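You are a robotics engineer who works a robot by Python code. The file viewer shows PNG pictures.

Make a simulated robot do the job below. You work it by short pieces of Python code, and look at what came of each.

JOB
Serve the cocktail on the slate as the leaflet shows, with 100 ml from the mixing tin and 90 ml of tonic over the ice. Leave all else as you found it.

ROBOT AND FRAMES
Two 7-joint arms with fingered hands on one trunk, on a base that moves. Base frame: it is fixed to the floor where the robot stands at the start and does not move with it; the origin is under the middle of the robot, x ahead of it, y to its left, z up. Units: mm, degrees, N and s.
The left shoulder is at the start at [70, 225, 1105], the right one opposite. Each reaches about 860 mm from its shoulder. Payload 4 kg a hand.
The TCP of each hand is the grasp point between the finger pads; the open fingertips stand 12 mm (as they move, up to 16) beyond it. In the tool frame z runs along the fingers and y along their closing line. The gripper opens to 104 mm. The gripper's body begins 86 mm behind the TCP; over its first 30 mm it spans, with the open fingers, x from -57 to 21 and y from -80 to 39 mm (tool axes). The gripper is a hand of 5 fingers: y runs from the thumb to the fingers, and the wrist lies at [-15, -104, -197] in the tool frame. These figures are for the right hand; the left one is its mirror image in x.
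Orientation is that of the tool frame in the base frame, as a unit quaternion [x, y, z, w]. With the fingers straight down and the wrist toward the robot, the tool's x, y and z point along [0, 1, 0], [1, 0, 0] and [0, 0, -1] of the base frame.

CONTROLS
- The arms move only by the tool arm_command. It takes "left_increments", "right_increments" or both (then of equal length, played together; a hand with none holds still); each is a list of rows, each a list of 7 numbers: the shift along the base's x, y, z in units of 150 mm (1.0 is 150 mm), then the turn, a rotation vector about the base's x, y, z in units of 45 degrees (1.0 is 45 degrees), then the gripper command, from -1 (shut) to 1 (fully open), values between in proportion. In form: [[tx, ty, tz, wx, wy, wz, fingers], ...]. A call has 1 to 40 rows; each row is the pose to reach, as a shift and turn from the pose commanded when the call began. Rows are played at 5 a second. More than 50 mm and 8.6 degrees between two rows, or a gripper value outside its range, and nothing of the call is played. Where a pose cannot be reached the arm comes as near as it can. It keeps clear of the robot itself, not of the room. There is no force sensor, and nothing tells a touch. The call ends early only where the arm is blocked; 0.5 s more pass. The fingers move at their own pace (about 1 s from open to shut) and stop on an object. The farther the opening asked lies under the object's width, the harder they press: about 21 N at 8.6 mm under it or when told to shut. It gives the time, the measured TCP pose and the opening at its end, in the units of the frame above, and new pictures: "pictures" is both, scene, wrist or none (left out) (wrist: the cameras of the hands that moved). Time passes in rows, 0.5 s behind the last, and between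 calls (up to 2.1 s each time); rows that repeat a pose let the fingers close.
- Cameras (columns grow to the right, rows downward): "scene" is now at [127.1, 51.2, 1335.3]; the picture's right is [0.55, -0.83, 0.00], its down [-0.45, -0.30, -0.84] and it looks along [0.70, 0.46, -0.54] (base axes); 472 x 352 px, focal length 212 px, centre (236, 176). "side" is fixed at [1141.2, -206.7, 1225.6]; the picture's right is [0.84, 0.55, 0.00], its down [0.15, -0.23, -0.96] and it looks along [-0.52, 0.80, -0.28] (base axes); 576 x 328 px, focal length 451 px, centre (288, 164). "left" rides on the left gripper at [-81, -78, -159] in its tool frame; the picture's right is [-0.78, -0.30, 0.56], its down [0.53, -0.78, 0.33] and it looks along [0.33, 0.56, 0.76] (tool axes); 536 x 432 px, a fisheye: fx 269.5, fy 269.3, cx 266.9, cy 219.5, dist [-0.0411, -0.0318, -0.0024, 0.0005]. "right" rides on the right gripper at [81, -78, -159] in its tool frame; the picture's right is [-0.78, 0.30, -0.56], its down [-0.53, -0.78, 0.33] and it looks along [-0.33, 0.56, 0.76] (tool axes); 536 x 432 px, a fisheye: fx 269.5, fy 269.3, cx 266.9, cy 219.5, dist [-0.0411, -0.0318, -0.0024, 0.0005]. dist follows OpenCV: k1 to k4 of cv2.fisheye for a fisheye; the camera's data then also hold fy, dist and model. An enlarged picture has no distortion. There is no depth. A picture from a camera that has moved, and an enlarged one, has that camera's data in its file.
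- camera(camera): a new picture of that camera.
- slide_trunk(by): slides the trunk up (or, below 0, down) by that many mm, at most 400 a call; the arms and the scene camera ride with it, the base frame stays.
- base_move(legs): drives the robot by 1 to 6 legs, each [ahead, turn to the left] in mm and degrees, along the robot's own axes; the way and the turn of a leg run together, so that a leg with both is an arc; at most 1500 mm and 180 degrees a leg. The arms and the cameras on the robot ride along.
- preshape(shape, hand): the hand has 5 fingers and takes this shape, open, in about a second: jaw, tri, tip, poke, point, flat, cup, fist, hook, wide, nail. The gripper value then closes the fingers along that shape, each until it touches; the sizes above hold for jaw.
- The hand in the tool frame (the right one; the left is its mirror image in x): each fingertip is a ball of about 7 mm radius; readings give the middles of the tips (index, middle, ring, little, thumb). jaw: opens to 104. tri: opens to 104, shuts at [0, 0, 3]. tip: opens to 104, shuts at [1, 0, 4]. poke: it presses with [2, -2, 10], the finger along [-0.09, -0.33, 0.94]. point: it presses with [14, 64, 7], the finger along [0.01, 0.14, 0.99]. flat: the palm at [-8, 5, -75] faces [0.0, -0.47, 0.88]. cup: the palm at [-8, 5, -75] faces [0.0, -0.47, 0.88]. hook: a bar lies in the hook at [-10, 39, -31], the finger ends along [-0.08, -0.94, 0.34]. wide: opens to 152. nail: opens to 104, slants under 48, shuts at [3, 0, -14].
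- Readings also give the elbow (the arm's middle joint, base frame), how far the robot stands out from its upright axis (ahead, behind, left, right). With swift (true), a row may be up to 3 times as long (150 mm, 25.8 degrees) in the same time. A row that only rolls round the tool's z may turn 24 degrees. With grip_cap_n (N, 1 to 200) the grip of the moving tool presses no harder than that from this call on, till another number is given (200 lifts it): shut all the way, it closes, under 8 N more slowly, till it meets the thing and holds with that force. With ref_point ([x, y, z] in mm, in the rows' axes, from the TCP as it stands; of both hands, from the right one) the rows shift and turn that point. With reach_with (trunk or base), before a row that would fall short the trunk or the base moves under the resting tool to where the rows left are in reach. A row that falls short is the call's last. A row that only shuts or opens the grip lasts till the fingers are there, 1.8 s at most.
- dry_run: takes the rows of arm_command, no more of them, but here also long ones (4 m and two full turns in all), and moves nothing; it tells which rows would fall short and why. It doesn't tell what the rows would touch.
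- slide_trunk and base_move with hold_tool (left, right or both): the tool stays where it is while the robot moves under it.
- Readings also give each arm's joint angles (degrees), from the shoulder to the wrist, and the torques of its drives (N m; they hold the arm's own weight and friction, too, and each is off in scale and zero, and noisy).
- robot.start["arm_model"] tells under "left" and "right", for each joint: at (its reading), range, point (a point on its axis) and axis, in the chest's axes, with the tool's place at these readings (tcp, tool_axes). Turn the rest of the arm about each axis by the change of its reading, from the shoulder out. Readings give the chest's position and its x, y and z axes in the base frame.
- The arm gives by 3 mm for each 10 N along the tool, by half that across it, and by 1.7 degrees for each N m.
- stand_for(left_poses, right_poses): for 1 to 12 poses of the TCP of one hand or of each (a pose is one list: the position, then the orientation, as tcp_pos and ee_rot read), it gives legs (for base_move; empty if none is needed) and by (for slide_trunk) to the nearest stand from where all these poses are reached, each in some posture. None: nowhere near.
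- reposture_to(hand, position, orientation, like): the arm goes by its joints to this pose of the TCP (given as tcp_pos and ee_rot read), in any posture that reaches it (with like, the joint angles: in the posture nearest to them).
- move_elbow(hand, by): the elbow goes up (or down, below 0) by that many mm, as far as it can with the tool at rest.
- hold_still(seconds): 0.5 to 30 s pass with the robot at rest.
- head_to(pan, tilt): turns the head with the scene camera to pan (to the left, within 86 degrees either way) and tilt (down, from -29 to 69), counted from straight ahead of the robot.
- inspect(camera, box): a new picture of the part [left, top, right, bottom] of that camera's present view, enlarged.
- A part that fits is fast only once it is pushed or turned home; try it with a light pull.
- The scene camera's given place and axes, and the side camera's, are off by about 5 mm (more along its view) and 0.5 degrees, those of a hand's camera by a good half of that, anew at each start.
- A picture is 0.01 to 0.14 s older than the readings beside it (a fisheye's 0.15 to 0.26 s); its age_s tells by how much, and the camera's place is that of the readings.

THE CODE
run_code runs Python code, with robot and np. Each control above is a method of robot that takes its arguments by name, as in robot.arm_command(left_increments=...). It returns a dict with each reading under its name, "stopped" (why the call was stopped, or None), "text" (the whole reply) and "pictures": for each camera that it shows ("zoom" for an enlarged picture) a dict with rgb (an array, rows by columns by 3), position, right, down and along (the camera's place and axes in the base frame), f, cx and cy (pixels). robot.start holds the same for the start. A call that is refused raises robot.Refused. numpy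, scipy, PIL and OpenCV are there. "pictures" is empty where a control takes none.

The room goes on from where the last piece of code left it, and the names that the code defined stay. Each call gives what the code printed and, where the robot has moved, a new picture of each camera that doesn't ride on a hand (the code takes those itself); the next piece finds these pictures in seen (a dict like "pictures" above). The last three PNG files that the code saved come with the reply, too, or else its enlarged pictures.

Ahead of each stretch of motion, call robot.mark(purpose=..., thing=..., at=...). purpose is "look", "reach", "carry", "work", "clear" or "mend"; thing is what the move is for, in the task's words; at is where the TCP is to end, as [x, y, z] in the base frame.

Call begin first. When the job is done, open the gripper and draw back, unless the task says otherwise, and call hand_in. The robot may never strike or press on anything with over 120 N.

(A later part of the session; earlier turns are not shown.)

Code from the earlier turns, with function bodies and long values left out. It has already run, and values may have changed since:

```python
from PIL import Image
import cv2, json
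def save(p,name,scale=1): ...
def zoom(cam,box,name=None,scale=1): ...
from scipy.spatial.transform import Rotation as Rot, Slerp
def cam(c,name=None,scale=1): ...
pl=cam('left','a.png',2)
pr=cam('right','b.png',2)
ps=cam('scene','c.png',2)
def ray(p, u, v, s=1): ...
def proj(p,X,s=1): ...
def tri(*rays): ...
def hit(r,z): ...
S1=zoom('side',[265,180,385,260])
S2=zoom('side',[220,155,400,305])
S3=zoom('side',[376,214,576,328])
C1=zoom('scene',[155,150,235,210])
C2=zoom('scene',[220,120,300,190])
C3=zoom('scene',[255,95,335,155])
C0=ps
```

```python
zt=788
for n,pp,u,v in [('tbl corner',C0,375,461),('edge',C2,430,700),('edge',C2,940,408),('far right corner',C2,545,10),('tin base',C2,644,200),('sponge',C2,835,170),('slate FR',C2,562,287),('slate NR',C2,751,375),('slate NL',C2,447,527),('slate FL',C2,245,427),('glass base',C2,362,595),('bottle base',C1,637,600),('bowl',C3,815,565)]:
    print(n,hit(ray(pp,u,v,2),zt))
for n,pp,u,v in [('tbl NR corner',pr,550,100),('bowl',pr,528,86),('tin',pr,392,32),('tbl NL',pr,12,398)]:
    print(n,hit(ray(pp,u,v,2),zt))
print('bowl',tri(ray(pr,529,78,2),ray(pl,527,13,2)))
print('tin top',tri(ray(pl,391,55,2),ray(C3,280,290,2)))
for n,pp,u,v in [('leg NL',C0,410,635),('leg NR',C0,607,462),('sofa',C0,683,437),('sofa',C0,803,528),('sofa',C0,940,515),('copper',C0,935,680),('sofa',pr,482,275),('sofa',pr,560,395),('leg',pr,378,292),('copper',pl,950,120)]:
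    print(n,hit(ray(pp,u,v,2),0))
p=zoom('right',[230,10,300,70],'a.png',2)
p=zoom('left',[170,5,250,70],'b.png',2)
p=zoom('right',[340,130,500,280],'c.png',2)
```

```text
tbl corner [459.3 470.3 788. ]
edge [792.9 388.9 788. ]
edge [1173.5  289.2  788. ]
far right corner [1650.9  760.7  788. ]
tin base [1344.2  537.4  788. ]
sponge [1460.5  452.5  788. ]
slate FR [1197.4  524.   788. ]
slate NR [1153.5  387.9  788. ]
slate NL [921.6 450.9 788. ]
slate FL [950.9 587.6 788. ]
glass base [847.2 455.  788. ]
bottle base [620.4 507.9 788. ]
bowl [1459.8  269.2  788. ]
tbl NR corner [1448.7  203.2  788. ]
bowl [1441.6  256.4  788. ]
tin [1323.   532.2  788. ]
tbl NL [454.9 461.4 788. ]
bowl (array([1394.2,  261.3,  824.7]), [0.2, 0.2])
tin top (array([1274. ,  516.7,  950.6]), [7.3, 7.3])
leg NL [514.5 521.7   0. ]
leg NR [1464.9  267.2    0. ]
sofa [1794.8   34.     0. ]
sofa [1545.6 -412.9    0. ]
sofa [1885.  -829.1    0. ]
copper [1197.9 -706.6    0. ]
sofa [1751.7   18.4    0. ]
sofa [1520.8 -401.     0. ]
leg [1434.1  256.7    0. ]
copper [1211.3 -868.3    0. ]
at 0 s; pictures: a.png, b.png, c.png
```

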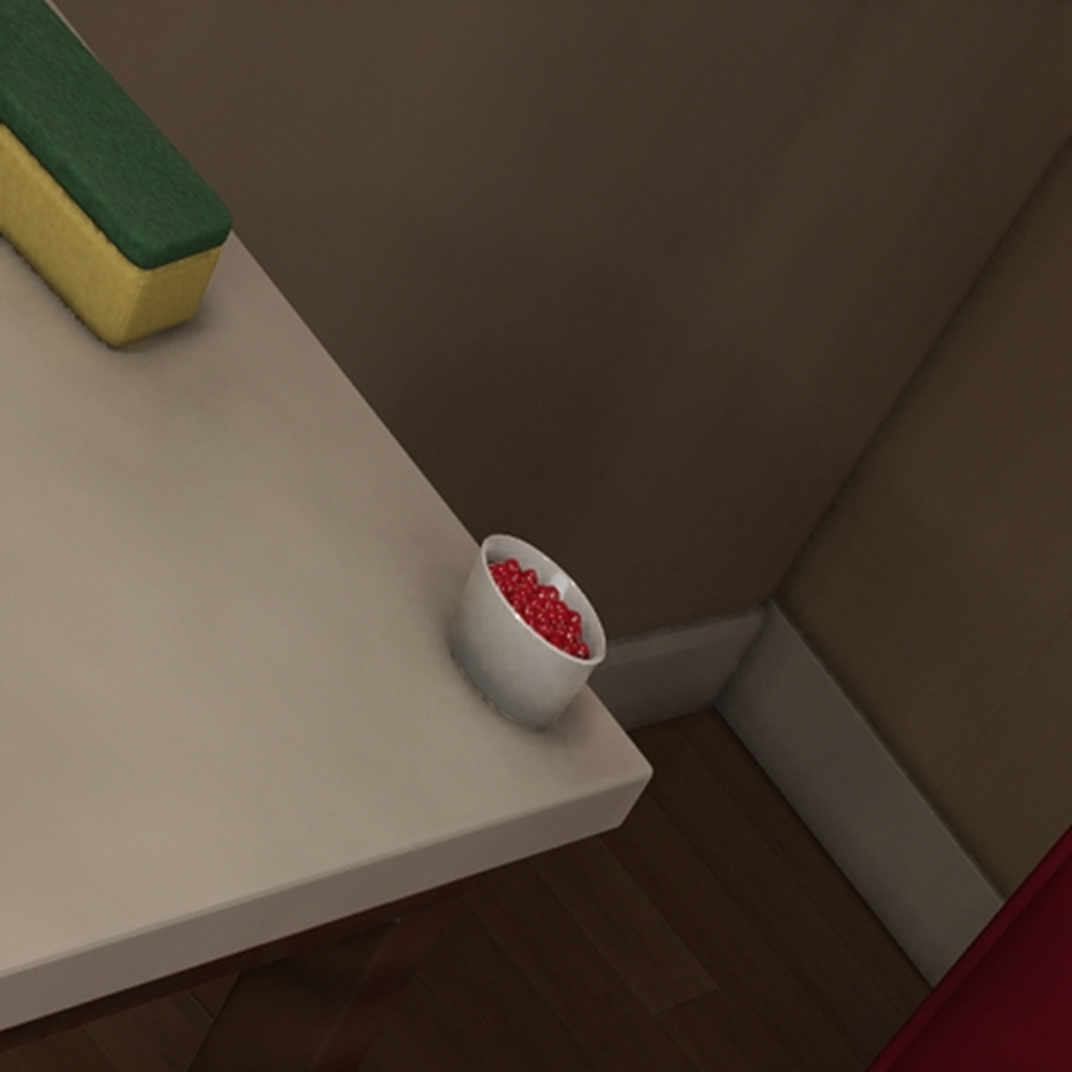

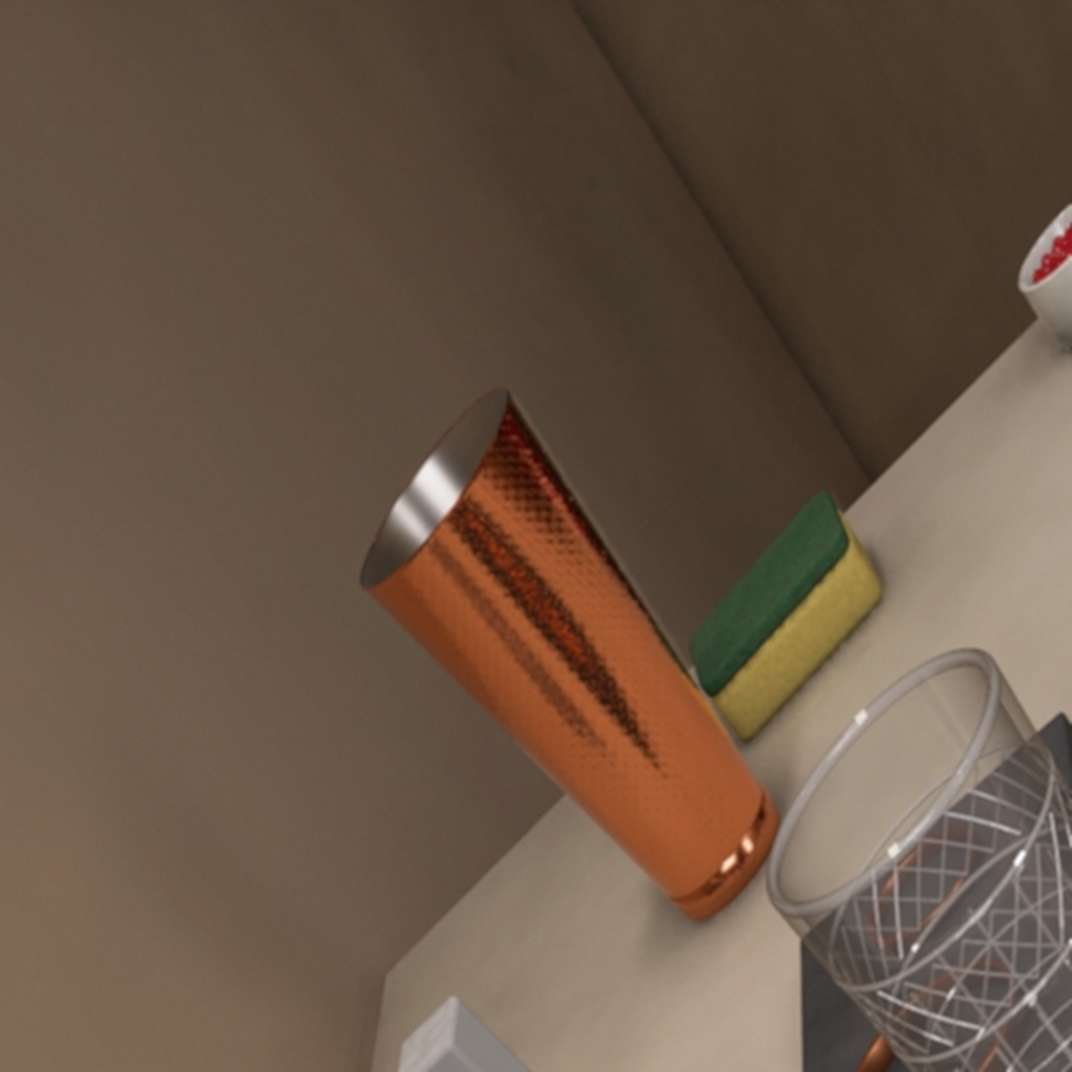

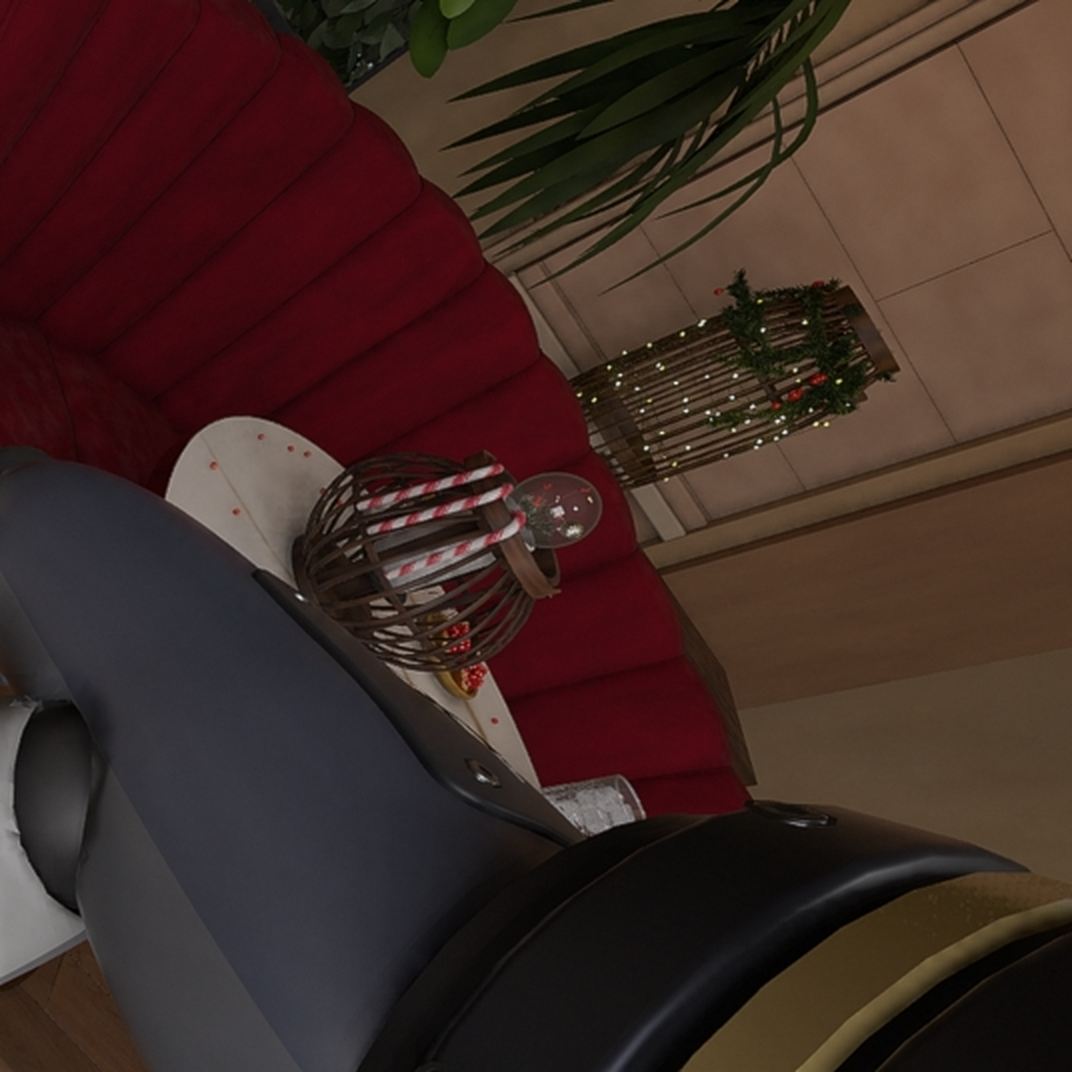

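```python
from scipy.optimize import least_squares
AM=robot.start['arm_model']
def fk(hand,q,full=False):
    m=AM[hand]; R=np.eye(3); t=np.zeros(3); pts=[]
    for i in range(7):
        p=np.array(m['point'][i]); a=np.array(m['axis'][i]); a=a/np.linalg.norm(a)
        pts.append(R@p+t)
        Ri=Rot.from_rotvec(a*np.radians(q[i]-m['at'][i])).as_matrix()
        t=R@(p-Ri@p)+t; R=R@Ri
    P=R@np.array(m['tcp'])+t; Rt=R@np.array(m['tool_axes']).T
    return (P,Rt,np.array(pts)) if full else (P,Rt)
def ik(hand,P,R,q0,w=0.02):
    rg=np.array(AM[hand]['range']); q0=np.clip(q0,rg[:,0]+1,rg[:,1]-1)
    def f(q):
        p,r=fk(hand,q)
        return np.r_[p-P,200*Rot.from_matrix(r@R.T).as_rotvec(),w*(q-q0)]
    s=least_squares(f,q0,bounds=(rg[:,0],rg[:,1]),max_nfev=60)
    return s.x,np.linalg.norm(s.fun[:6])
th=np.radians(-14.3); T0=np.array([460,472,0.]); E1=np.array([np.cos(th),np.sin(th),0]); E2=np.array([-np.sin(th),np.cos(th),0]); EZ=np.array([0,0,1.])
TM=np.stack([E1,E2,EZ],1)
def W(a,b=None,z=None):
    v=np.array(a,float) if b is None else np.array([a,b,z],float)
    return T0+v@TM.T
def Tb(X): return (np.array(X,float)-T0)@TM
def Rzy(z,y):
    z=np.array(z,float); z/=np.linalg.norm(z); y=np.array(y,float); y=y-z*(y@z); y/=np.linalg.norm(y)
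    return np.stack([np.cross(y,z),y,z],1)
def rot(axis,deg): 
    a=np.array(axis,float); return Rot.from_rotvec(a/np.linalg.norm(a)*np.radians(deg)).as_matrix()
# orientations in table frame (a right, b ahead, z up)
def side_R(hand,yaw,pitch=0):
    # yaw: tool z turned left of ahead; pitch down
    R=Rzy([0,1,0],[-1,0,0] if hand=='left' else [1,0,0])
    return rot([0,0,1],yaw)@rot([1,0,0],-pitch)@R
def down_R(yaw,): return rot([0,0,1],yaw)@Rzy([0,0,-1],[0,1,0])
CH=np.array([[0,1,0],[-1,0,0],[0,0,1.]])  # table->chest
def test(hand,P,R,stand,q0=None):
    Pc=CH@(np.array(P,float)-np.array(stand)); Rc=CH@R
    best=None
    for q in ([q0] if q0 is not None else [np.array(AM[hand]['at']),np.array([20,30,0,80,0,0,0.]),np.array([20,40,30,90,60,-40,0.])*([1,1,1,1,1,1,1] if hand=='left' else [1,1,-1,1,-1,-1,1])]):
        q,e=ik(hand,Pc,Rc,q)
        if best is None or e<best[1]-0.3: best=(q,e)
    el=CH.T@fk(hand,best[0],True)[2][3]+stand
    return best[0],best[1],el
Rcane_l=rot([0,1,0],25)@down_R(90)
Rflip=rot([0,1,1],180)
tests=[('left','glass',[378,77,885],side_R('left',-40)),('left','ring',[525,158,897],side_R('left',-40)),
('right','ice',[597,332,885],down_R(0)),('right','ice up',[525,158,1060],down_R(0)),
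('right','tin',[832,277,880],side_R('right',25)),('right','tinpour',[610,190,985],rot([0,0,1],25)@rot([0,1,0],-80)@side_R('right',0)),
('left','bottle',[145,71,875],side_R('left',-20)),('left','botpour',[420,190,975],rot([0,0,1],-25)@rot([0,1,0],90)@side_R('left',0)),
('left','lime',[84,238,845],down_R(0)),('left','lime2',[560,158,965],down_R(0)),
('left','pick',[245,260,815],down_R(-90)),('left','pick2',[520,185,960],down_R(-90)),
('left','cane',[180,235,815],Rcane_l),('left','cane2',[480,158,915],Rflip@Rcane_l),
('right','bowl',[1002,37,808],down_R(0)),('right','bowl2',[630,158,820],down_R(0))]
for stand in ([480,-340,1105],):
    for h,n,P,R in tests:
        q,e,el=test(h,P,R,stand); print(n,q,round(e,1),el)
```

```text
glass [-39.3 -23.   -7.1 135.7  47.2 -15.7  21.2] 0.1 [ 386.4 -446.7  858.1]
ring [-19.  -23.  -28.9 114.8 -66.8 -19.2 125.3] 0.2 [ 393.  -351.4  815.6]
ice [  91.    29.1  -95.6   82.8 -120.8   64.8 -117.7] 0.0 [ 848.5   27.8 1108.4]
ice up [ 108.1   28.1  -82.   111.4 -105.9   95.   -98.5] 0.0 [ 843.    14.7 1201. ]
tin [   5.1   -0.7   21.5  105.5 -154.6   22.4 -116.2] 0.0 [ 708.4 -222.1  777.9]
tinpour [ -3.9  13.  -11.7 119.   13.1  14.4  12.1] 0.0 [ 775.4 -272.5  781.9]
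bottle [-25.1 -23.   33.4 134.6  62.  -25.8  26.7] 0.0 [ 374.  -385.6  818.8]
botpour [  -5.4  -23.     3.4  115.1  105.5  -39.2 -111.2] 0.0 [ 383.  -279.   800.2]
lime [ 27.5  34.2   3.1  98.3  34.3 -89.1   2.2] 0.0 [  68.6 -126.9  872.8]
lime2 [  71.9   -0.1  -61.9  101.    33.8 -115.    72.7] 0.0 [ 273.4   46.5 1011.6]
pick [  49.1   18.2   -7.7   63.7   58.4 -108.2  -77.5] 0.0 [154.7 -19.5 914.3]
pick2 [  56.6   -5.6  -22.3   84.9   55.4 -111.1  -36.2] 0.0 [294.8  13.6 940. ]
cane [  35.9   -2.2  -15.9   77.5  -60.3 -115.    76.7] 0.0 [273.1 -61.5 849.2]
cane2 [  46.6   -5.2    0.8   48.1   88.1 -115.     5.3] 0.0 [284.8 -17.6 893.8]
bowl [  89.6  109.7 -108.3  113.5 -102.6   36.1 -172. ] 0.0 [1022.5 -363.4 1099.2]
bowl2 [  86.6   47.4 -103.6  123.1 -138.8   72.6  -92.9] 0.0 [ 935.2  -33.3 1086. ]
at 0 s; pictures: none, as the robot has not moved
```

```python
from PIL import ImageDraw
SZ={'scene':(472,352),'side':(576,328),'left':(536,432),'right':(536,432)}
def camR(p): return np.stack([p['right'],p['down'],p['along']],1)
def zat(c,parent,X,mag=6):
    u,v=proj(parent,X)[0]; w,h=SZ[c]
    if not(2<u<w-2 and 2<v<h-2): return None
    bw,bh=(w/mag,h/mag) if c in('scene','side') else (536/mag,536/mag)
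    bw=min(bw,w);bh=min(bh,h)
    l=np.clip(u-bw/2,0,w-bw); t=np.clip(v-bh/2,0,h-bh)
    z=zoom(c,[round(l),round(t),round(l+bw),round(t+bh)]); z['Rc']=camR(parent); z['cam']=c
    return z
TILES={}
def montage(items,name,half=40,s=3,cols=5):
    # items: (key,zoompic,X); crop centred on projection of X
    n=len(items); T=2*half*s; rows=(n+cols-1)//cols
    M=Image.new('RGB',(cols*T,rows*T))
    for i,(k,z,X) in enumerate(items):
        u,v=np.round(proj(z,X)[0]).astype(int)
        im=Image.fromarray(z['rgb']).crop((u-half,v-half,u+half,v+half)).resize((T,T),Image.BICUBIC)
        im=im.point(lambda x:min(255,int(255*(x/255)**0.75)))
        d=ImageDraw.Draw(im); d.text((3,3),str(i)+' '+str(k),fill=(0,255,255)); d.rectangle([0,0,T-1,T-1],outline=(0,0,0))
        M.paste(im,((i%cols)*T,(i//cols)*T)); TILES[(name,i)]=(k,z,u-half,v-half,(i%cols)*T,(i//cols)*T,s)
    M.save(name+'.png')
OBS=[]
def tile_ray(name,i,U,V):
    k,z,u0,v0,X0,Y0,s=TILES[(name,i)]
    return ray(z,u0+(U-X0+0.5)/s-0.5,v0+(V-Y0+0.5)/s-0.5)
def addobs(name,lst):
    for i,U,V in lst:
        k,z=TILES[(name,i)][:2]; o,d=tile_ray(name,i,U,V); OBS.append((k[0],z['cam'],z['Rc'],o,d))
LM={'tblNL':[462.5,474.7,785],'brdNL':[557.6,627.3,795],'slFL':[942,580,801],'slNL':[910,443,802],'slNR':[1140,385,800],'slFR':[1175,520,800],'cap':[699,469,804],'leafBR':[975,696,791],'ice':[1118,644,897]}
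pside=cam('side')
LM['leafTR']=tri(ray(pside,506,119),ray(ps,414,203,2))[0]; LM['leafTL']=tri(ray(pside,360,98),ray(ps,249,232,2))[0]
LM['brdNR']=tri(ray(S1,668,562,2),ray(C1,755,337,2))[0]; LM['tblNR']=[1450,210,788]
print(LM)
par={'scene':ps,'side':pside,'left':pl,'right':pr}
for c in par:
    items=[]
    for k,X in LM.items():
        z=zat(c,par[c],X)
        if z is not None: items.append(((k,c),z,X))
    montage(items,'m0'+c)
```

```text
{'tblNL': [462.5, 474.7, 785], 'brdNL': [557.6, 627.3, 795], 'slFL': [942, 580, 801], 'slNL': [910, 443, 802], 'slNR': [1140, 385, 800], 'slFR': [1175, 520, 800], 'cap': [699, 469, 804], 'leafBR': [975, 696, 791], 'ice': [1118, 644, 897], 'leafTR': array([1015.5,  826.2, 1054.6]), 'leafTL': array([ 622.7,  960.3, 1053.5]), 'brdNR': array([761.2, 563. , 796. ]), 'tblNR': [1450, 210, 788]}
at 0 s; pictures: m0side.png, m0left.png, m0right.png
```

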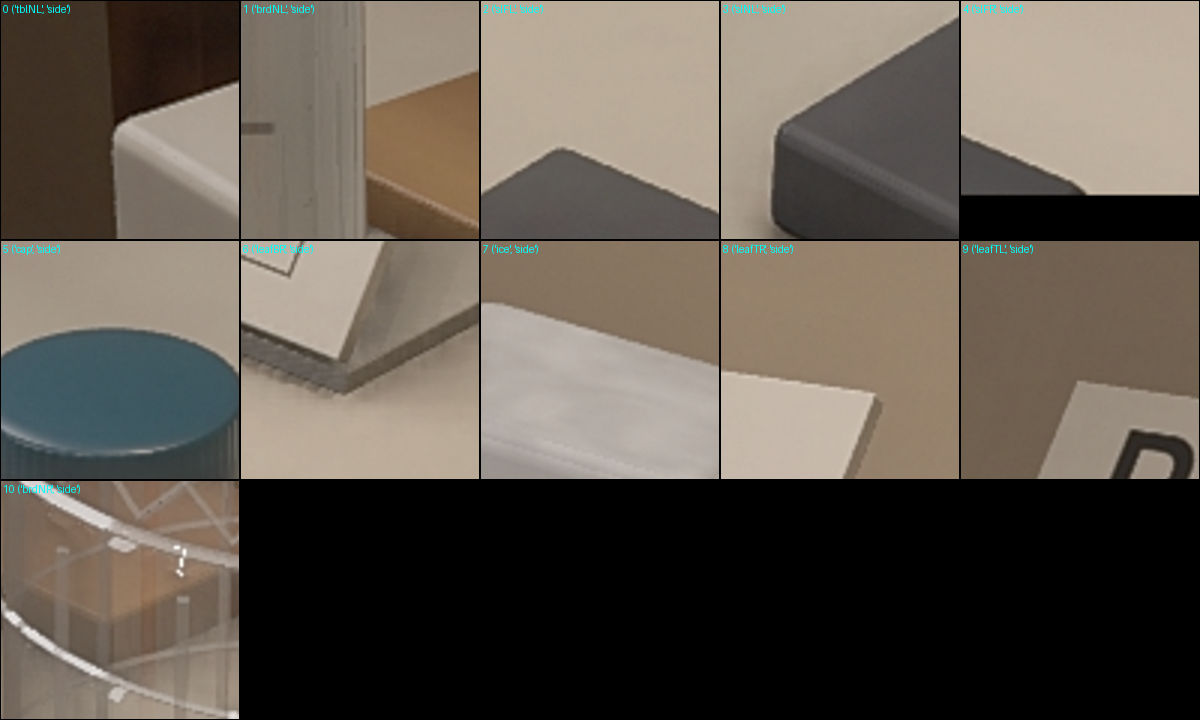

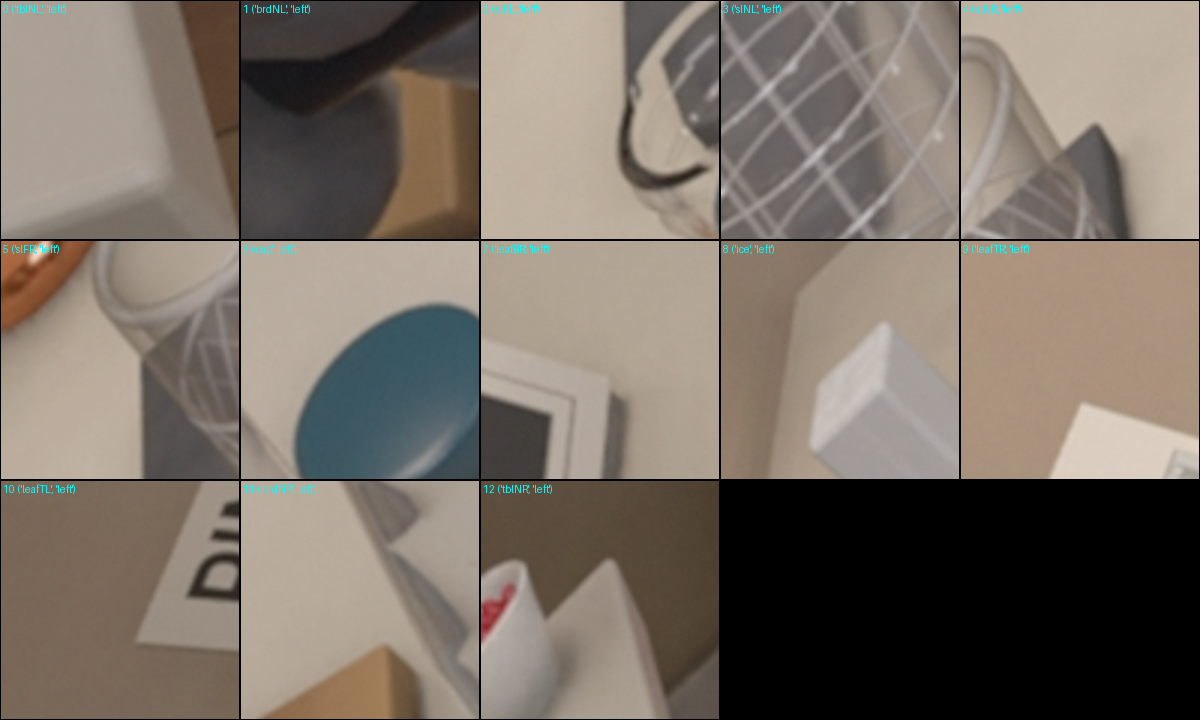

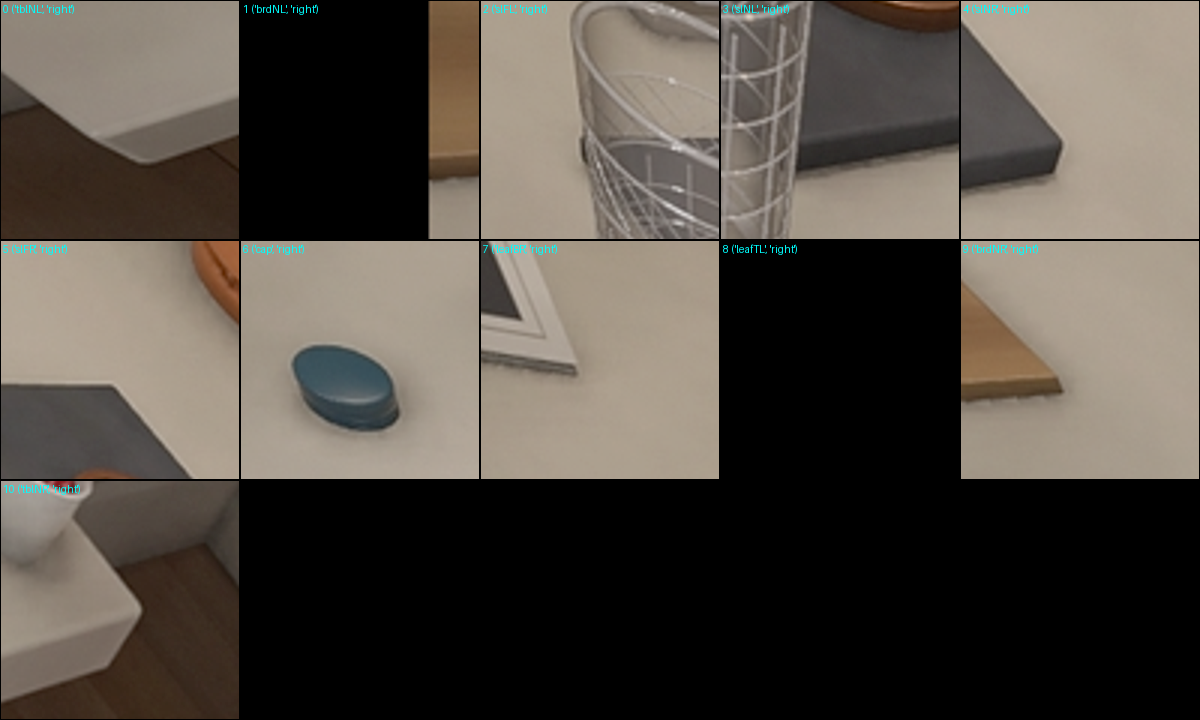

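View /workdir/runs/start0/m0scene.png

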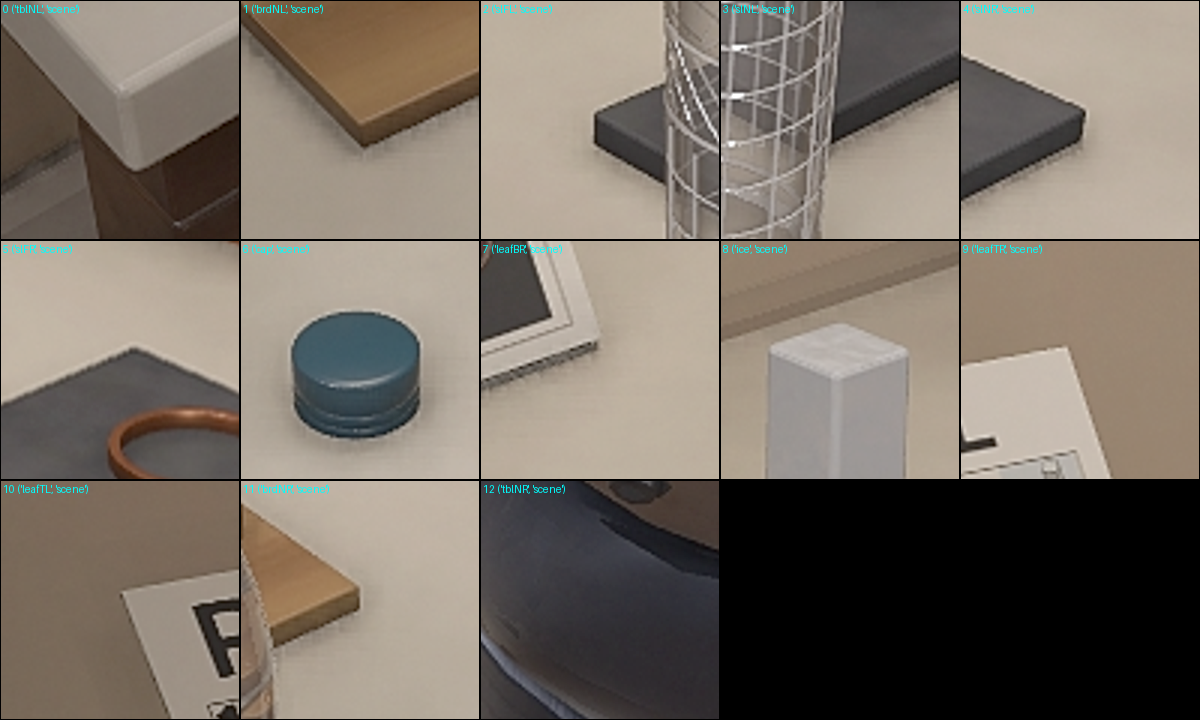

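```python
def ray(p,u,v,s=1):
    u=(u+0.5)/s; v=(v+0.5)/s
    if p.get('model')=='fisheye':
        K=np.array([[p['f'],0,p['cx']],[0,p['fy'],p['cy']],[0,0,1.]])
        x,y=cv2.fisheye.undistortPoints(np.array([[[u-.5,v-.5]]],float),K,np.array(p['dist'],float)).ravel()
    else:
        x=(u-p['cx'])/p['f']; y=(v-p['cy'])/p['f']
    d=np.array(p['right'])*x+np.array(p['down'])*y+np.array(p['along'])
    return np.array(p['position'],float), d/np.linalg.norm(d)
_proj=proj
def proj(p,X,s=1):
    uv=_proj(p,X,1)
    if p.get('model')!='fisheye': uv=uv-0.5
    return (uv+0.5)*s-0.5
OBS.clear()
addobs('m0side',[(0,113,126),(2,562,146),(3,779,124),(5,118,391),(6,338,362),(8,876,393),(9,1078,381),(10,107,620)])
addobs('m0left',[(0,159,187),(1,452,211),(4,1098,122),(5,140,358),(7,610,375),(8,849,387),(9,1082,402),(10,135,641),(11,386,644),(12,612,556)])
addobs('m0right',[(0,96,139),(4,1064,142),(5,115,385),(6,343,373),(7,577,369),(9,1058,377),(10,143,609)])
addobs('m0scene',[(0,123,95),(1,361,124),(2,593,114),(4,1086,110),(5,134,346),(6,355,350),(7,598,339),(8,838,350),(9,1067,347),(10,120,592),(11,360,587)])
CAMS=['scene','side','left','right']
CAL={c:np.zeros(6) for c in CAMS}
def corr(c,Rc,o,d,x=None):
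    x=CAL[c] if x is None else x
    return o+Rc@x[:3], Rc@Rot.from_rotvec(np.radians(x[3:])).as_matrix()@Rc.T@d
FIX={}
def bundle(verbose=True):
    keys=sorted({o[0] for o in OBS if sum(1 for q in OBS if q[0]==o[0])>1 or o[0] in FIX})
    X0=np.array([FIX[k][0] if k in FIX else tri(*[(o[3],o[4]) for o in OBS if o[0]==k])[0] for k in keys])
    ob=[o for o in OBS if o[0] in keys]
    sg={'scene':[3,3,5,.35,.35,.35],'side':[3,3,5,.35,.35,.35],'left':[1.8,1.8,2.8,.2,.2,.2],'right':[1.8,1.8,2.8,.2,.2,.2]}
    def f(x):
        X=x[24:].reshape(-1,3); r=[]
        for k,c,Rc,o,d in ob:
            i=CAMS.index(c); o2,d2=corr(c,Rc,o,d,x[6*i:6*i+6]); v=X[keys.index(k)]-o2
            r+=list(np.cross(v,d2)/(0.5+0.0008*np.linalg.norm(v)))
        for i,c in enumerate(CAMS): r+=list(x[6*i:6*i+6]/sg[c])
        for k in FIX:
            if k in keys: r+=list((X[keys.index(k)]-FIX[k][0])/FIX[k][1])
        return np.array(r)
    s=least_squares(f,np.r_[np.zeros(24),X0.ravel()])
    for i,c in enumerate(CAMS): CAL[c]=s.x[6*i:6*i+6]
    P={k:s.x[24:].reshape(-1,3)[i] for i,k in enumerate(keys)}
    if verbose:
        for c in CAMS: print(c,np.round(CAL[c],2).tolist())
        for k in keys: print(k,P[k],Tb(P[k]),[(ob[j][1][:2],round(float(np.linalg.norm(s.fun[3*j:3*j+3])),1)) for j in range(len(ob)) if ob[j][0]==k])
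    return P
PL=bundle()
```

```text
scene [-2.2, 1.79, -7.28, -0.44, -0.09, -0.26]
side [-0.36, 0.1, 2.94, -0.08, -0.12, -0.04]
left [-0.24, -0.66, 1.38, -0.11, -0.05, 0.0]
right [0.59, -0.55, 0.82, 0.04, 0.03, 0.16]
brdNL [546.8 625.1 787.9] [ 46.3 169.8 787.9] [('le', 0.3), ('sc', 0.4)]
brdNR [755.8 564.8 790.4] [263.7 163.  790.4] [('si', 0.1), ('le', 0.3), ('ri', 0.2), ('sc', 0.2)]
cap [694.8 471.6 797.1] [227.6  57.6 797.1] [('si', 0.1), ('ri', 0.4), ('sc', 0.4)]
ice [1114.5  648.4  890.3] [590.7 332.6 890.3] [('le', 0.0), ('sc', 0.0)]
leafBR [968.8 697.2 788.3] [437.4 343.9 788.3] [('si', 0.4), ('le', 0.9), ('ri', 0.8), ('sc', 0.7)]
leafTL [ 615.8  967.1 1046.5] [  28.7  518.2 1046.5] [('si', 0.2), ('le', 0.3), ('sc', 0.5)]
leafTR [1014.4  839.8 1046.9] [ 446.4  493.4 1046.9] [('si', 0.1), ('le', 0.3), ('sc', 0.4)]
slFL [934.8 582.6 794. ] [432.8 224.4 794. ] [('si', 0.0), ('sc', 0.0)]
slFR [1172.2  516.6  795.9] [679.1 219.1 795.9] [('le', 0.2), ('ri', 0.4), ('sc', 0.5)]
slNR [1134.1  383.3  796.8] [675.1  80.6 796.8] [('le', 0.1), ('ri', 0.2), ('sc', 0.2)]
tblNL [457.3 476.  780.8] [ -3.6   3.2 780.8] [('si', 0.2), ('le', 0.3), ('ri', 0.1), ('sc', 0.5)]
tblNR [1465.1  200.3  787.2] [1041.   -15.1  787.2] [('le', 0.0), ('ri', 0.0)]
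at 0 s; pictures: none, as the robot has not moved
```

```python
th=np.radians(-15.4); T0=np.array([457,476,0.]); E1=np.array([np.cos(th),np.sin(th),0]); E2=np.array([-np.sin(th),np.cos(th),0]); TM=np.stack([E1,E2,EZ],1)
def cpic(z):
    # picture with corrected pose
    x=CAL[z['cam']]; Rc=z['Rc']; Rd=Rc@Rot.from_rotvec(np.radians(x[3:])).as_matrix()@Rc.T
    q=dict(z); q['position']=np.array(z['position'])+Rc@x[:3]
    for k in('right','down','along'): q[k]=Rd@np.array(z[k])
    return q
def look(c,Xt,mag=6,parent=None):
    parent=parent or cam(c)
    return zat(c,parent,W(Xt),mag)
def tray(z,U,V,s=2):
    o,d=ray(cpic(z),U,V,s); return Tb(o),d@TM
def tproj(z,X,s=2): return proj(cpic(z),W(np.atleast_2d(X)),s)
def circ(c,r,n=72,ax=None):
    t=np.linspace(0,2*np.pi,n+1); P=np.stack([r*np.cos(t),r*np.sin(t),0*t],1)
    if ax is not None: P=P@np.array(ax).T
    return P+np.array(c,float)
def show(z,name,curves=(),pts=(),s=2,g=0.8,crop=None):
    im=Image.fromarray((255*(z['rgb']/255.)**g).astype(np.uint8)); im=im.resize((int(im.width*s),int(im.height*s)),Image.BICUBIC)
    d=ImageDraw.Draw(im)
    for cv in curves:
        for u,v in tproj(z,cv,s): d.ellipse([u-1,v-1,u+1,v+1],fill=(0,255,0))
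    for X in pts:
        u,v=tproj(z,X,s)[0]; d.line([u-6,v,u+6,v],fill=(0,255,255)); d.line([u,v-6,u,v+6],fill=(0,255,255))
    if crop: im=im.crop(crop)
    im.save(name+'.png')
Z0={}
for k,X,m in [('gtop',[376,82,905],6),('gbot',[376,82,812],6),('glass',[376,82,858],3),('btop',[143,70,925],6),('bbot',[143,70,825],6),('bottle',[143,70,870],3),('ice',[588,335,840],3.5),('ring',[520,160,800],6),('lime',[80,238,822],6),('cane',[180,230,808],6),('pick',[235,230,808],6)]:
    for c in ('side','scene','left','right'):
        Z0[k,c]=look(c,X,m if c=='side' else 6,par[c])
show(Z0['gtop','side'],'a');show(Z0['gbot','side'],'b');show(Z0['glass','scene'],'c')
```

```text
at 0 s; pictures: a.png, b.png, c.png
```

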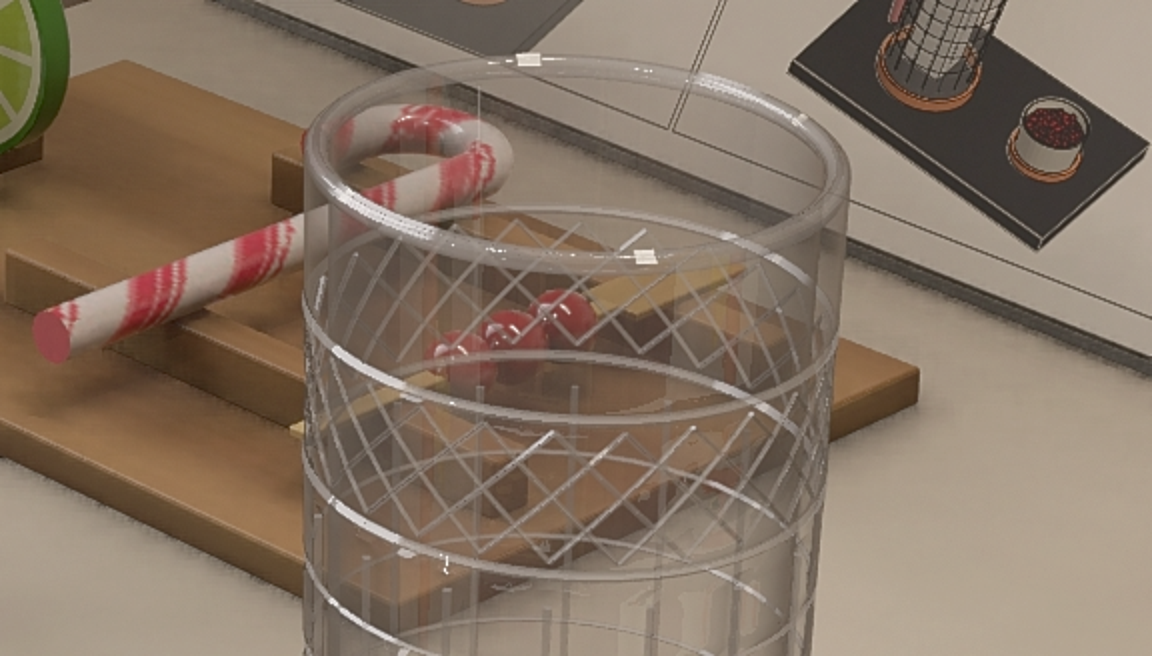

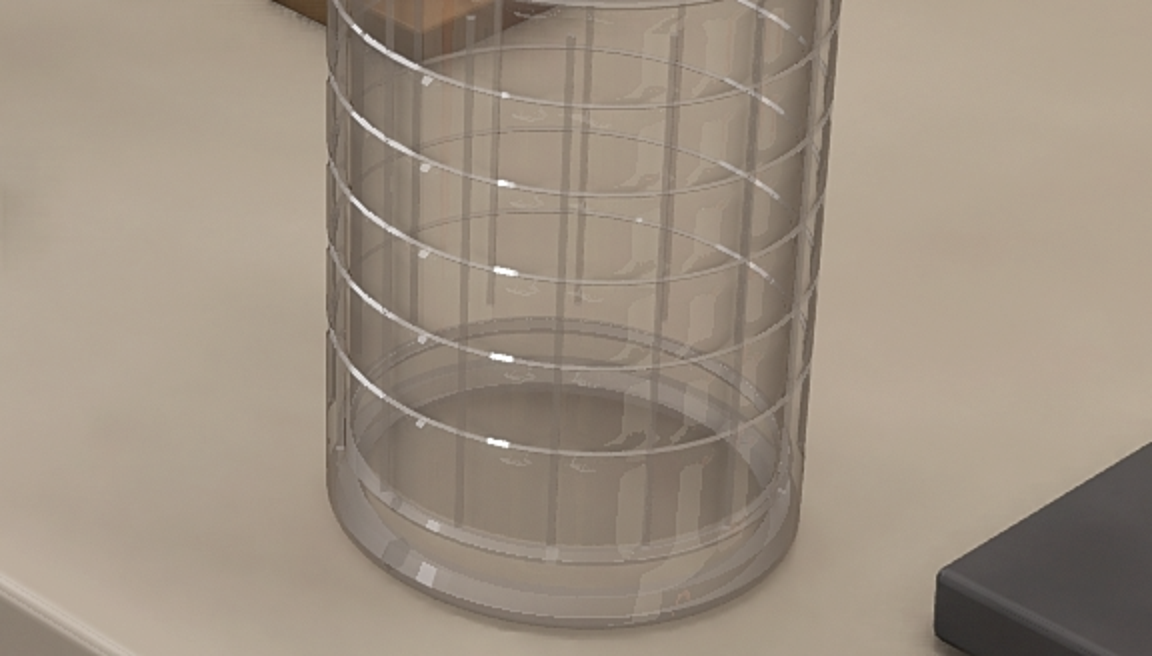

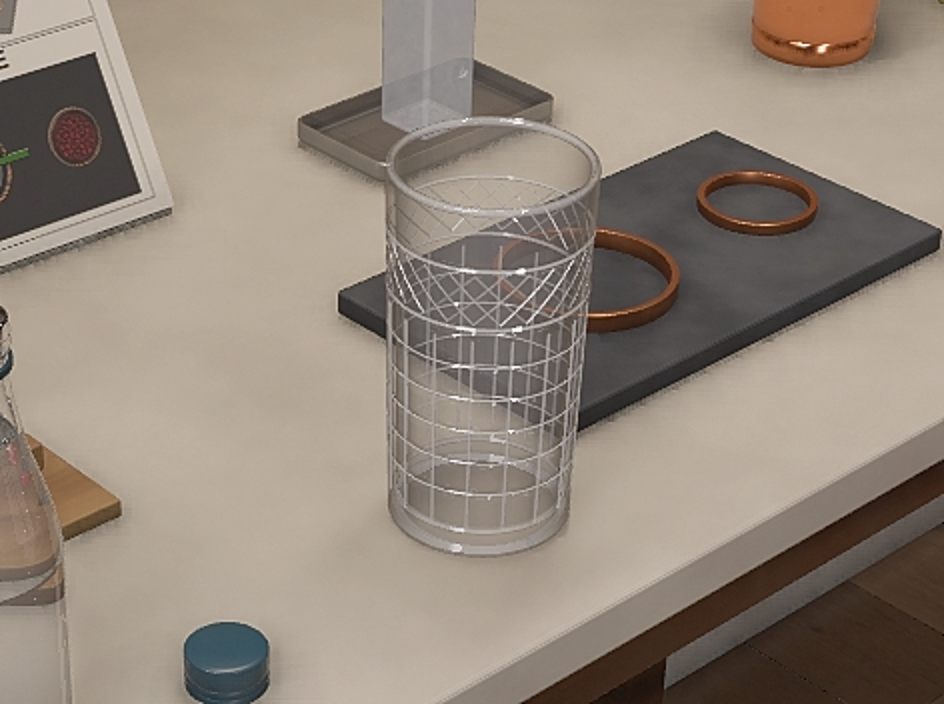

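```python
def fitcirc(obs,x0,fix=None,ax=None,s=2,pr=True):
    # obs: list of (pic,[(U,V),...]); x0=(a,b,z,r)
    fix=fix or []; free=[i for i in range(4) if i not in fix]; x0=np.array(x0,float)
    def f(y):
        x=x0.copy(); x[free]=y; r=[]
        for z,pts in obs:
            uv=tproj(z,circ(x[:3],x[3],360,ax),s); c=uv.mean(0)
            for p in pts:
                p=np.array(p,float); i=min(np.argmin(np.linalg.norm(uv-p,axis=1)),359); t=uv[i+1]-uv[i-1 if i else 359]; n=np.array([t[1],-t[0]])/np.linalg.norm(t)
                r.append((p-uv[i])@n*np.sign((uv[i]-c)@n))
        return np.array(r)
    sol=least_squares(f,x0[free],diff_step=None,x_scale=1.0); x=x0.copy(); x[free]=sol.x
    if pr: print(np.round(x,1),'rms px',round(float(np.sqrt(np.mean(sol.fun**2))),1))
    return x
# rim centre line
rim=fitcirc([(Z0['gtop','side'],[(316,150),(400,80),(528,61),(645,71),(740,95),(838,182),(760,246),(645,258),(490,250),(370,212)]),(Z0['glass','scene'],[(390,165),(430,130),(490,120),(560,133),(597,170),(560,202),(500,211),(430,200)])],[376,82,932,35])
rimo=fitcirc([(Z0['gtop','side'],[(304,150),(850,182)])],rim,fix=[0,1,2])
rimi=fitcirc([(Z0['gtop','side'],[(328,152),(826,180)])],rim,fix=[0,1,2])
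foot=fitcirc([(Z0['gbot','side'],[(327,485),(370,566),(470,612),(580,628),(700,612),(770,572),(801,510)]),(Z0['glass','scene'],[(389,505),(420,541),(480,556),(540,544),(571,505)])],[376,82,784,33])
fl=fitcirc([(Z0['gbot','side'],[(351,430),(400,360),(470,328),(560,317),(680,338),(760,392),(790,455),(560,548),(440,522),(680,538)])],[foot[0],foot[1],797,30],fix=[0,1])
for pts in ([(500,443),(640,455),(760,425),(380,400)],[(500,357),(640,370),(760,340),(380,315)],[(505,271),(640,284),(760,255)],[(505,183),(640,196)],[(505,95),(640,108)]):
    fitcirc([(Z0['gbot','side'],pts)],[foot[0],foot[1],820,34],fix=[0,1,3])
show(Z0['btop','side'],'a');show(Z0['bbot','side'],'b');show(Z0['ice','side'],'c')
```

```text
[373.7  78.8 931.2  37. ] rms px 1.5
[373.7  78.8 931.2  38.7] rms px 0.6
[373.7  78.8 931.2  35.3] rms px 0.3
[374.1  78.2 784.2  35.4] rms px 1.8
[374.1  78.2 795.2  32.5] rms px 4.9
[374.1  78.2 811.   34. ] rms px 4.2
[374.1  78.2 824.8  34. ] rms px 3.7
[374.1  78.2 806.6  34. ] rms px 33.8
[374.1  78.2 817.9  34. ] rms px 1.8
[374.1  78.2 832.9  34. ] rms px 2.5
at 0 s; pictures: a.png, b.png, c.png
```

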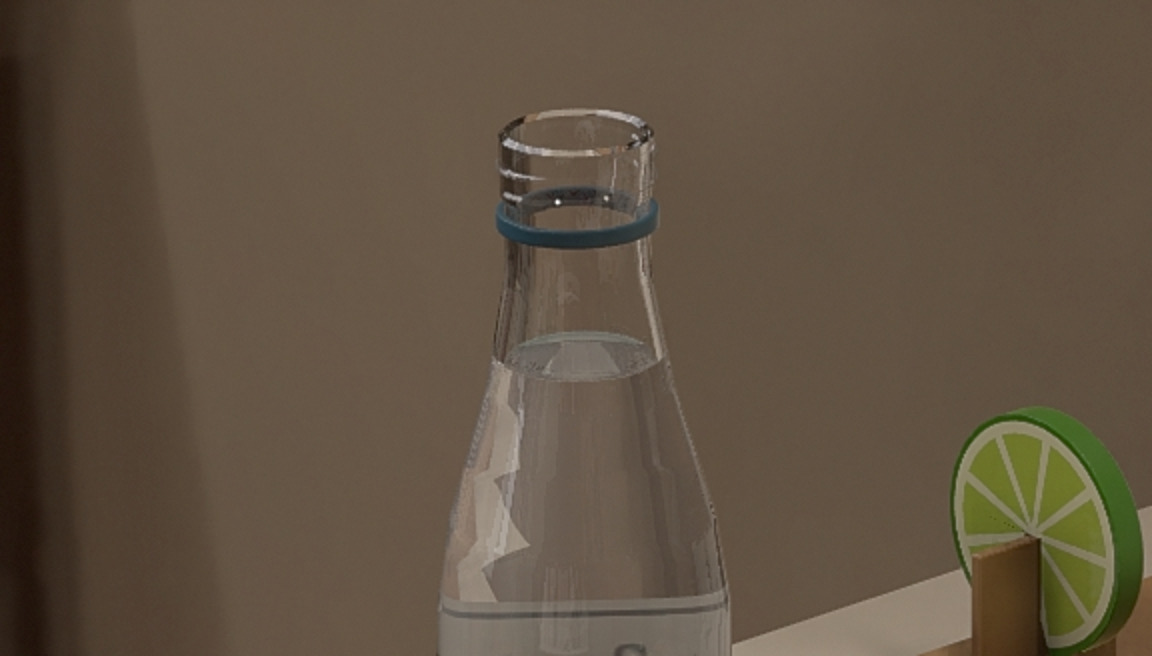

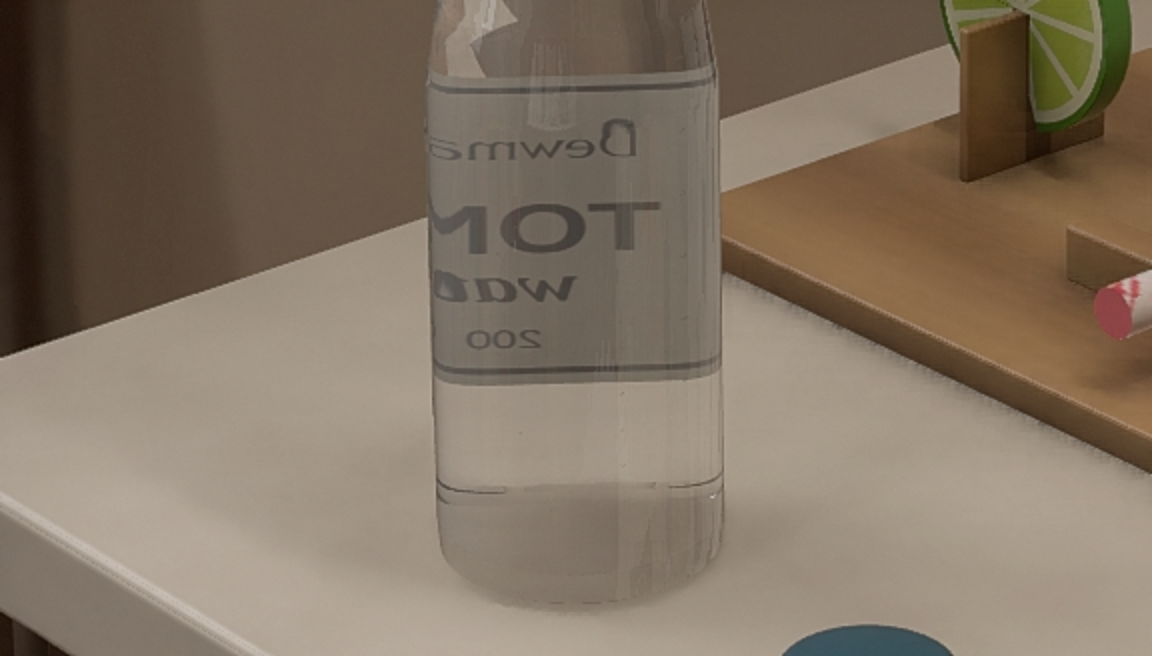

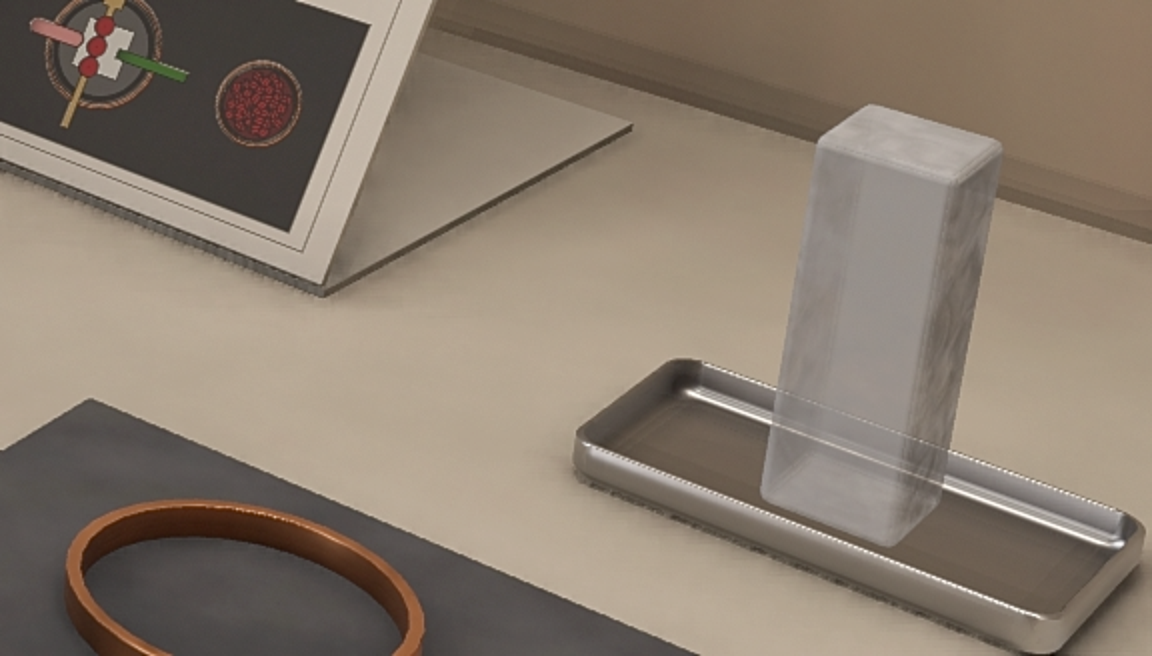

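```python
for k in ('C1','C2','C3'): globals()[k].update(cam='scene',Rc=camR(ps))
for k in ('S1','S2','S3'): globals()[k].update(cam='side',Rc=camR(pside))
bt=fitcirc([(Z0['btop','side'],[(498,135),(540,112),(580,108),(630,116),(656,133),(620,153),(570,158),(525,152)]),(C1,[(556,158),(575,139),(600,133),(630,141),(645,157),(625,175),(598,180),(572,174)])],[143,70,958,13])
def sil(z,U,V,c,s=2):
    o,d=tray(z,U,V,s); t=((np.array(c[:2])-o[:2])@d[:2])/(d[:2]@d[:2]); P=o+t*d
    return round(P[2],1),round(float(np.linalg.norm(P[:2]-c[:2])),1)
for l,r_ in [((498,140),(656,137)),((505,255),(647,252)),((501,290),(651,285)),((490,360),(668,358)),((470,430),(690,430)),((452,505),(712,505)),((441,575),(727,570)),((438,630),(732,625))]:
    print(sil(Z0['btop','side'],*l,bt),sil(Z0['btop','side'],*r_,bt))
for l,r_ in [((427,110),(720,110)),((432,360),(722,360)),((438,540),(725,535))]:
    print(sil(Z0['bbot','side'],*l,bt),sil(Z0['bbot','side'],*r_,bt))
print('level',fitcirc([(Z0['btop','side'],[(492,360),(530,377),(580,381),(630,375),(666,358)])],[bt[0],bt[1],915,15],fix=[0,1]))
zi=Z0['ice','side']
ic=[tri(tray(zi,*a),tray(C2,*b))[0] for a,b in [((817,146),(320,119)),((870,102),(281,102)),((1004,142),(323,89)),((955,184),(362,105))]]
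print(np.array(ic),np.mean(ic,0),[round(np.linalg.norm(ic[i]-ic[i-1]),1) for i in range(4)])
print('ice bottom',tri(tray(zi,760,497),(ic[0],EZ)),tri(tray(zi,893,548),(ic[3],EZ)))
rb=fitcirc([(S3,[(257,440),(300,399),(370,388),(460,407),(520,447),(553,492),(520,535),(440,547),(350,525),(285,485)]),(Z0['glass','scene'],[(600,229),(650,242),(680,277),(650,308),(600,316)])],[520,160,803,42])
rbi=fitcirc([(S3,[(270,445),(370,396),(538,490),(440,537)])],rb,fix=[0,1,2])
rs=fitcirc([(Z0['glass','scene'],[(696,195),(720,175),(755,170),(795,179),(818,200),(795,221),(760,225),(720,217)])],[630,155,rb[2],30],fix=[2])
for k in PL: print(k,Tb(PL[k]))
show(Z0['lime','side'],'a');show(Z0['lime','scene'],'b');show(Z0['cane','left'],'c')
```

```text
[140.3  67.9 959.1  13.7] rms px 1.4
(np.float64(958.4), 13.7) (np.float64(958.5), 13.4)
(np.float64(937.7), 12.9) (np.float64(937.7), 11.6)
(np.float64(931.4), 13.7) (np.float64(931.7), 12.2)
(np.float64(918.7), 15.9) (np.float64(918.3), 15.0)
(np.float64(905.9), 19.6) (np.float64(905.0), 18.6)
(np.float64(892.1), 23.1) (np.float64(891.1), 22.3)
(np.float64(879.2), 25.3) (np.float64(878.9), 24.9)
(np.float64(868.9), 26.1) (np.float64(868.5), 25.7)
(np.float64(867.9), 25.9) (np.float64(866.6), 25.6)
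(np.float64(820.1), 26.2) (np.float64(818.6), 25.5)
(np.float64(784.7), 26.0) (np.float64(784.1), 25.8)
[140.3  67.9 919.6  15.6] rms px 0.4
level [140.3  67.9 919.6  15.6]
[[572.2 324.5 889.5]
 [571.9 357.2 890.9]
 [604.  356.5 890.9]
 [604.4 324.2 890.2]] [588.1 340.6 890.4] [np.float64(32.2), np.float64(32.7), np.float64(32.1), np.float64(32.3)]
ice bottom (array([572.1, 324.5, 788.3]), [0.1, 0.1]) (array([604.6, 324.3, 788.4]), [0.2, 0.2])
[517.2 160.9 803.   40.4] rms px 1.9
[517.2 160.9 803.   36.8] rms px 0.9
[627.3 158.7 803.   27.7] rms px 0.5
brdNL [ 47.  167.6 787.9]
brdNR [264.5 164.9 790.4]
cap [230.4  58.9 797.1]
ice [588.1 340.8 890.3]
leafBR [434.7 349.1 788.3]
leafTL [  22.7  515.6 1046.5]
leafTR [ 440.8  498.8 1046.9]
slFL [432.4 229.7 794. ]
slFR [678.7 229.  795.9]
slNR [677.4  90.5 796.8]
tblNL [  0.2   0.1 780.8]
tblNR [1045.1    1.9  787.2]
at 0 s; pictures: a.png, b.png, c.png
```

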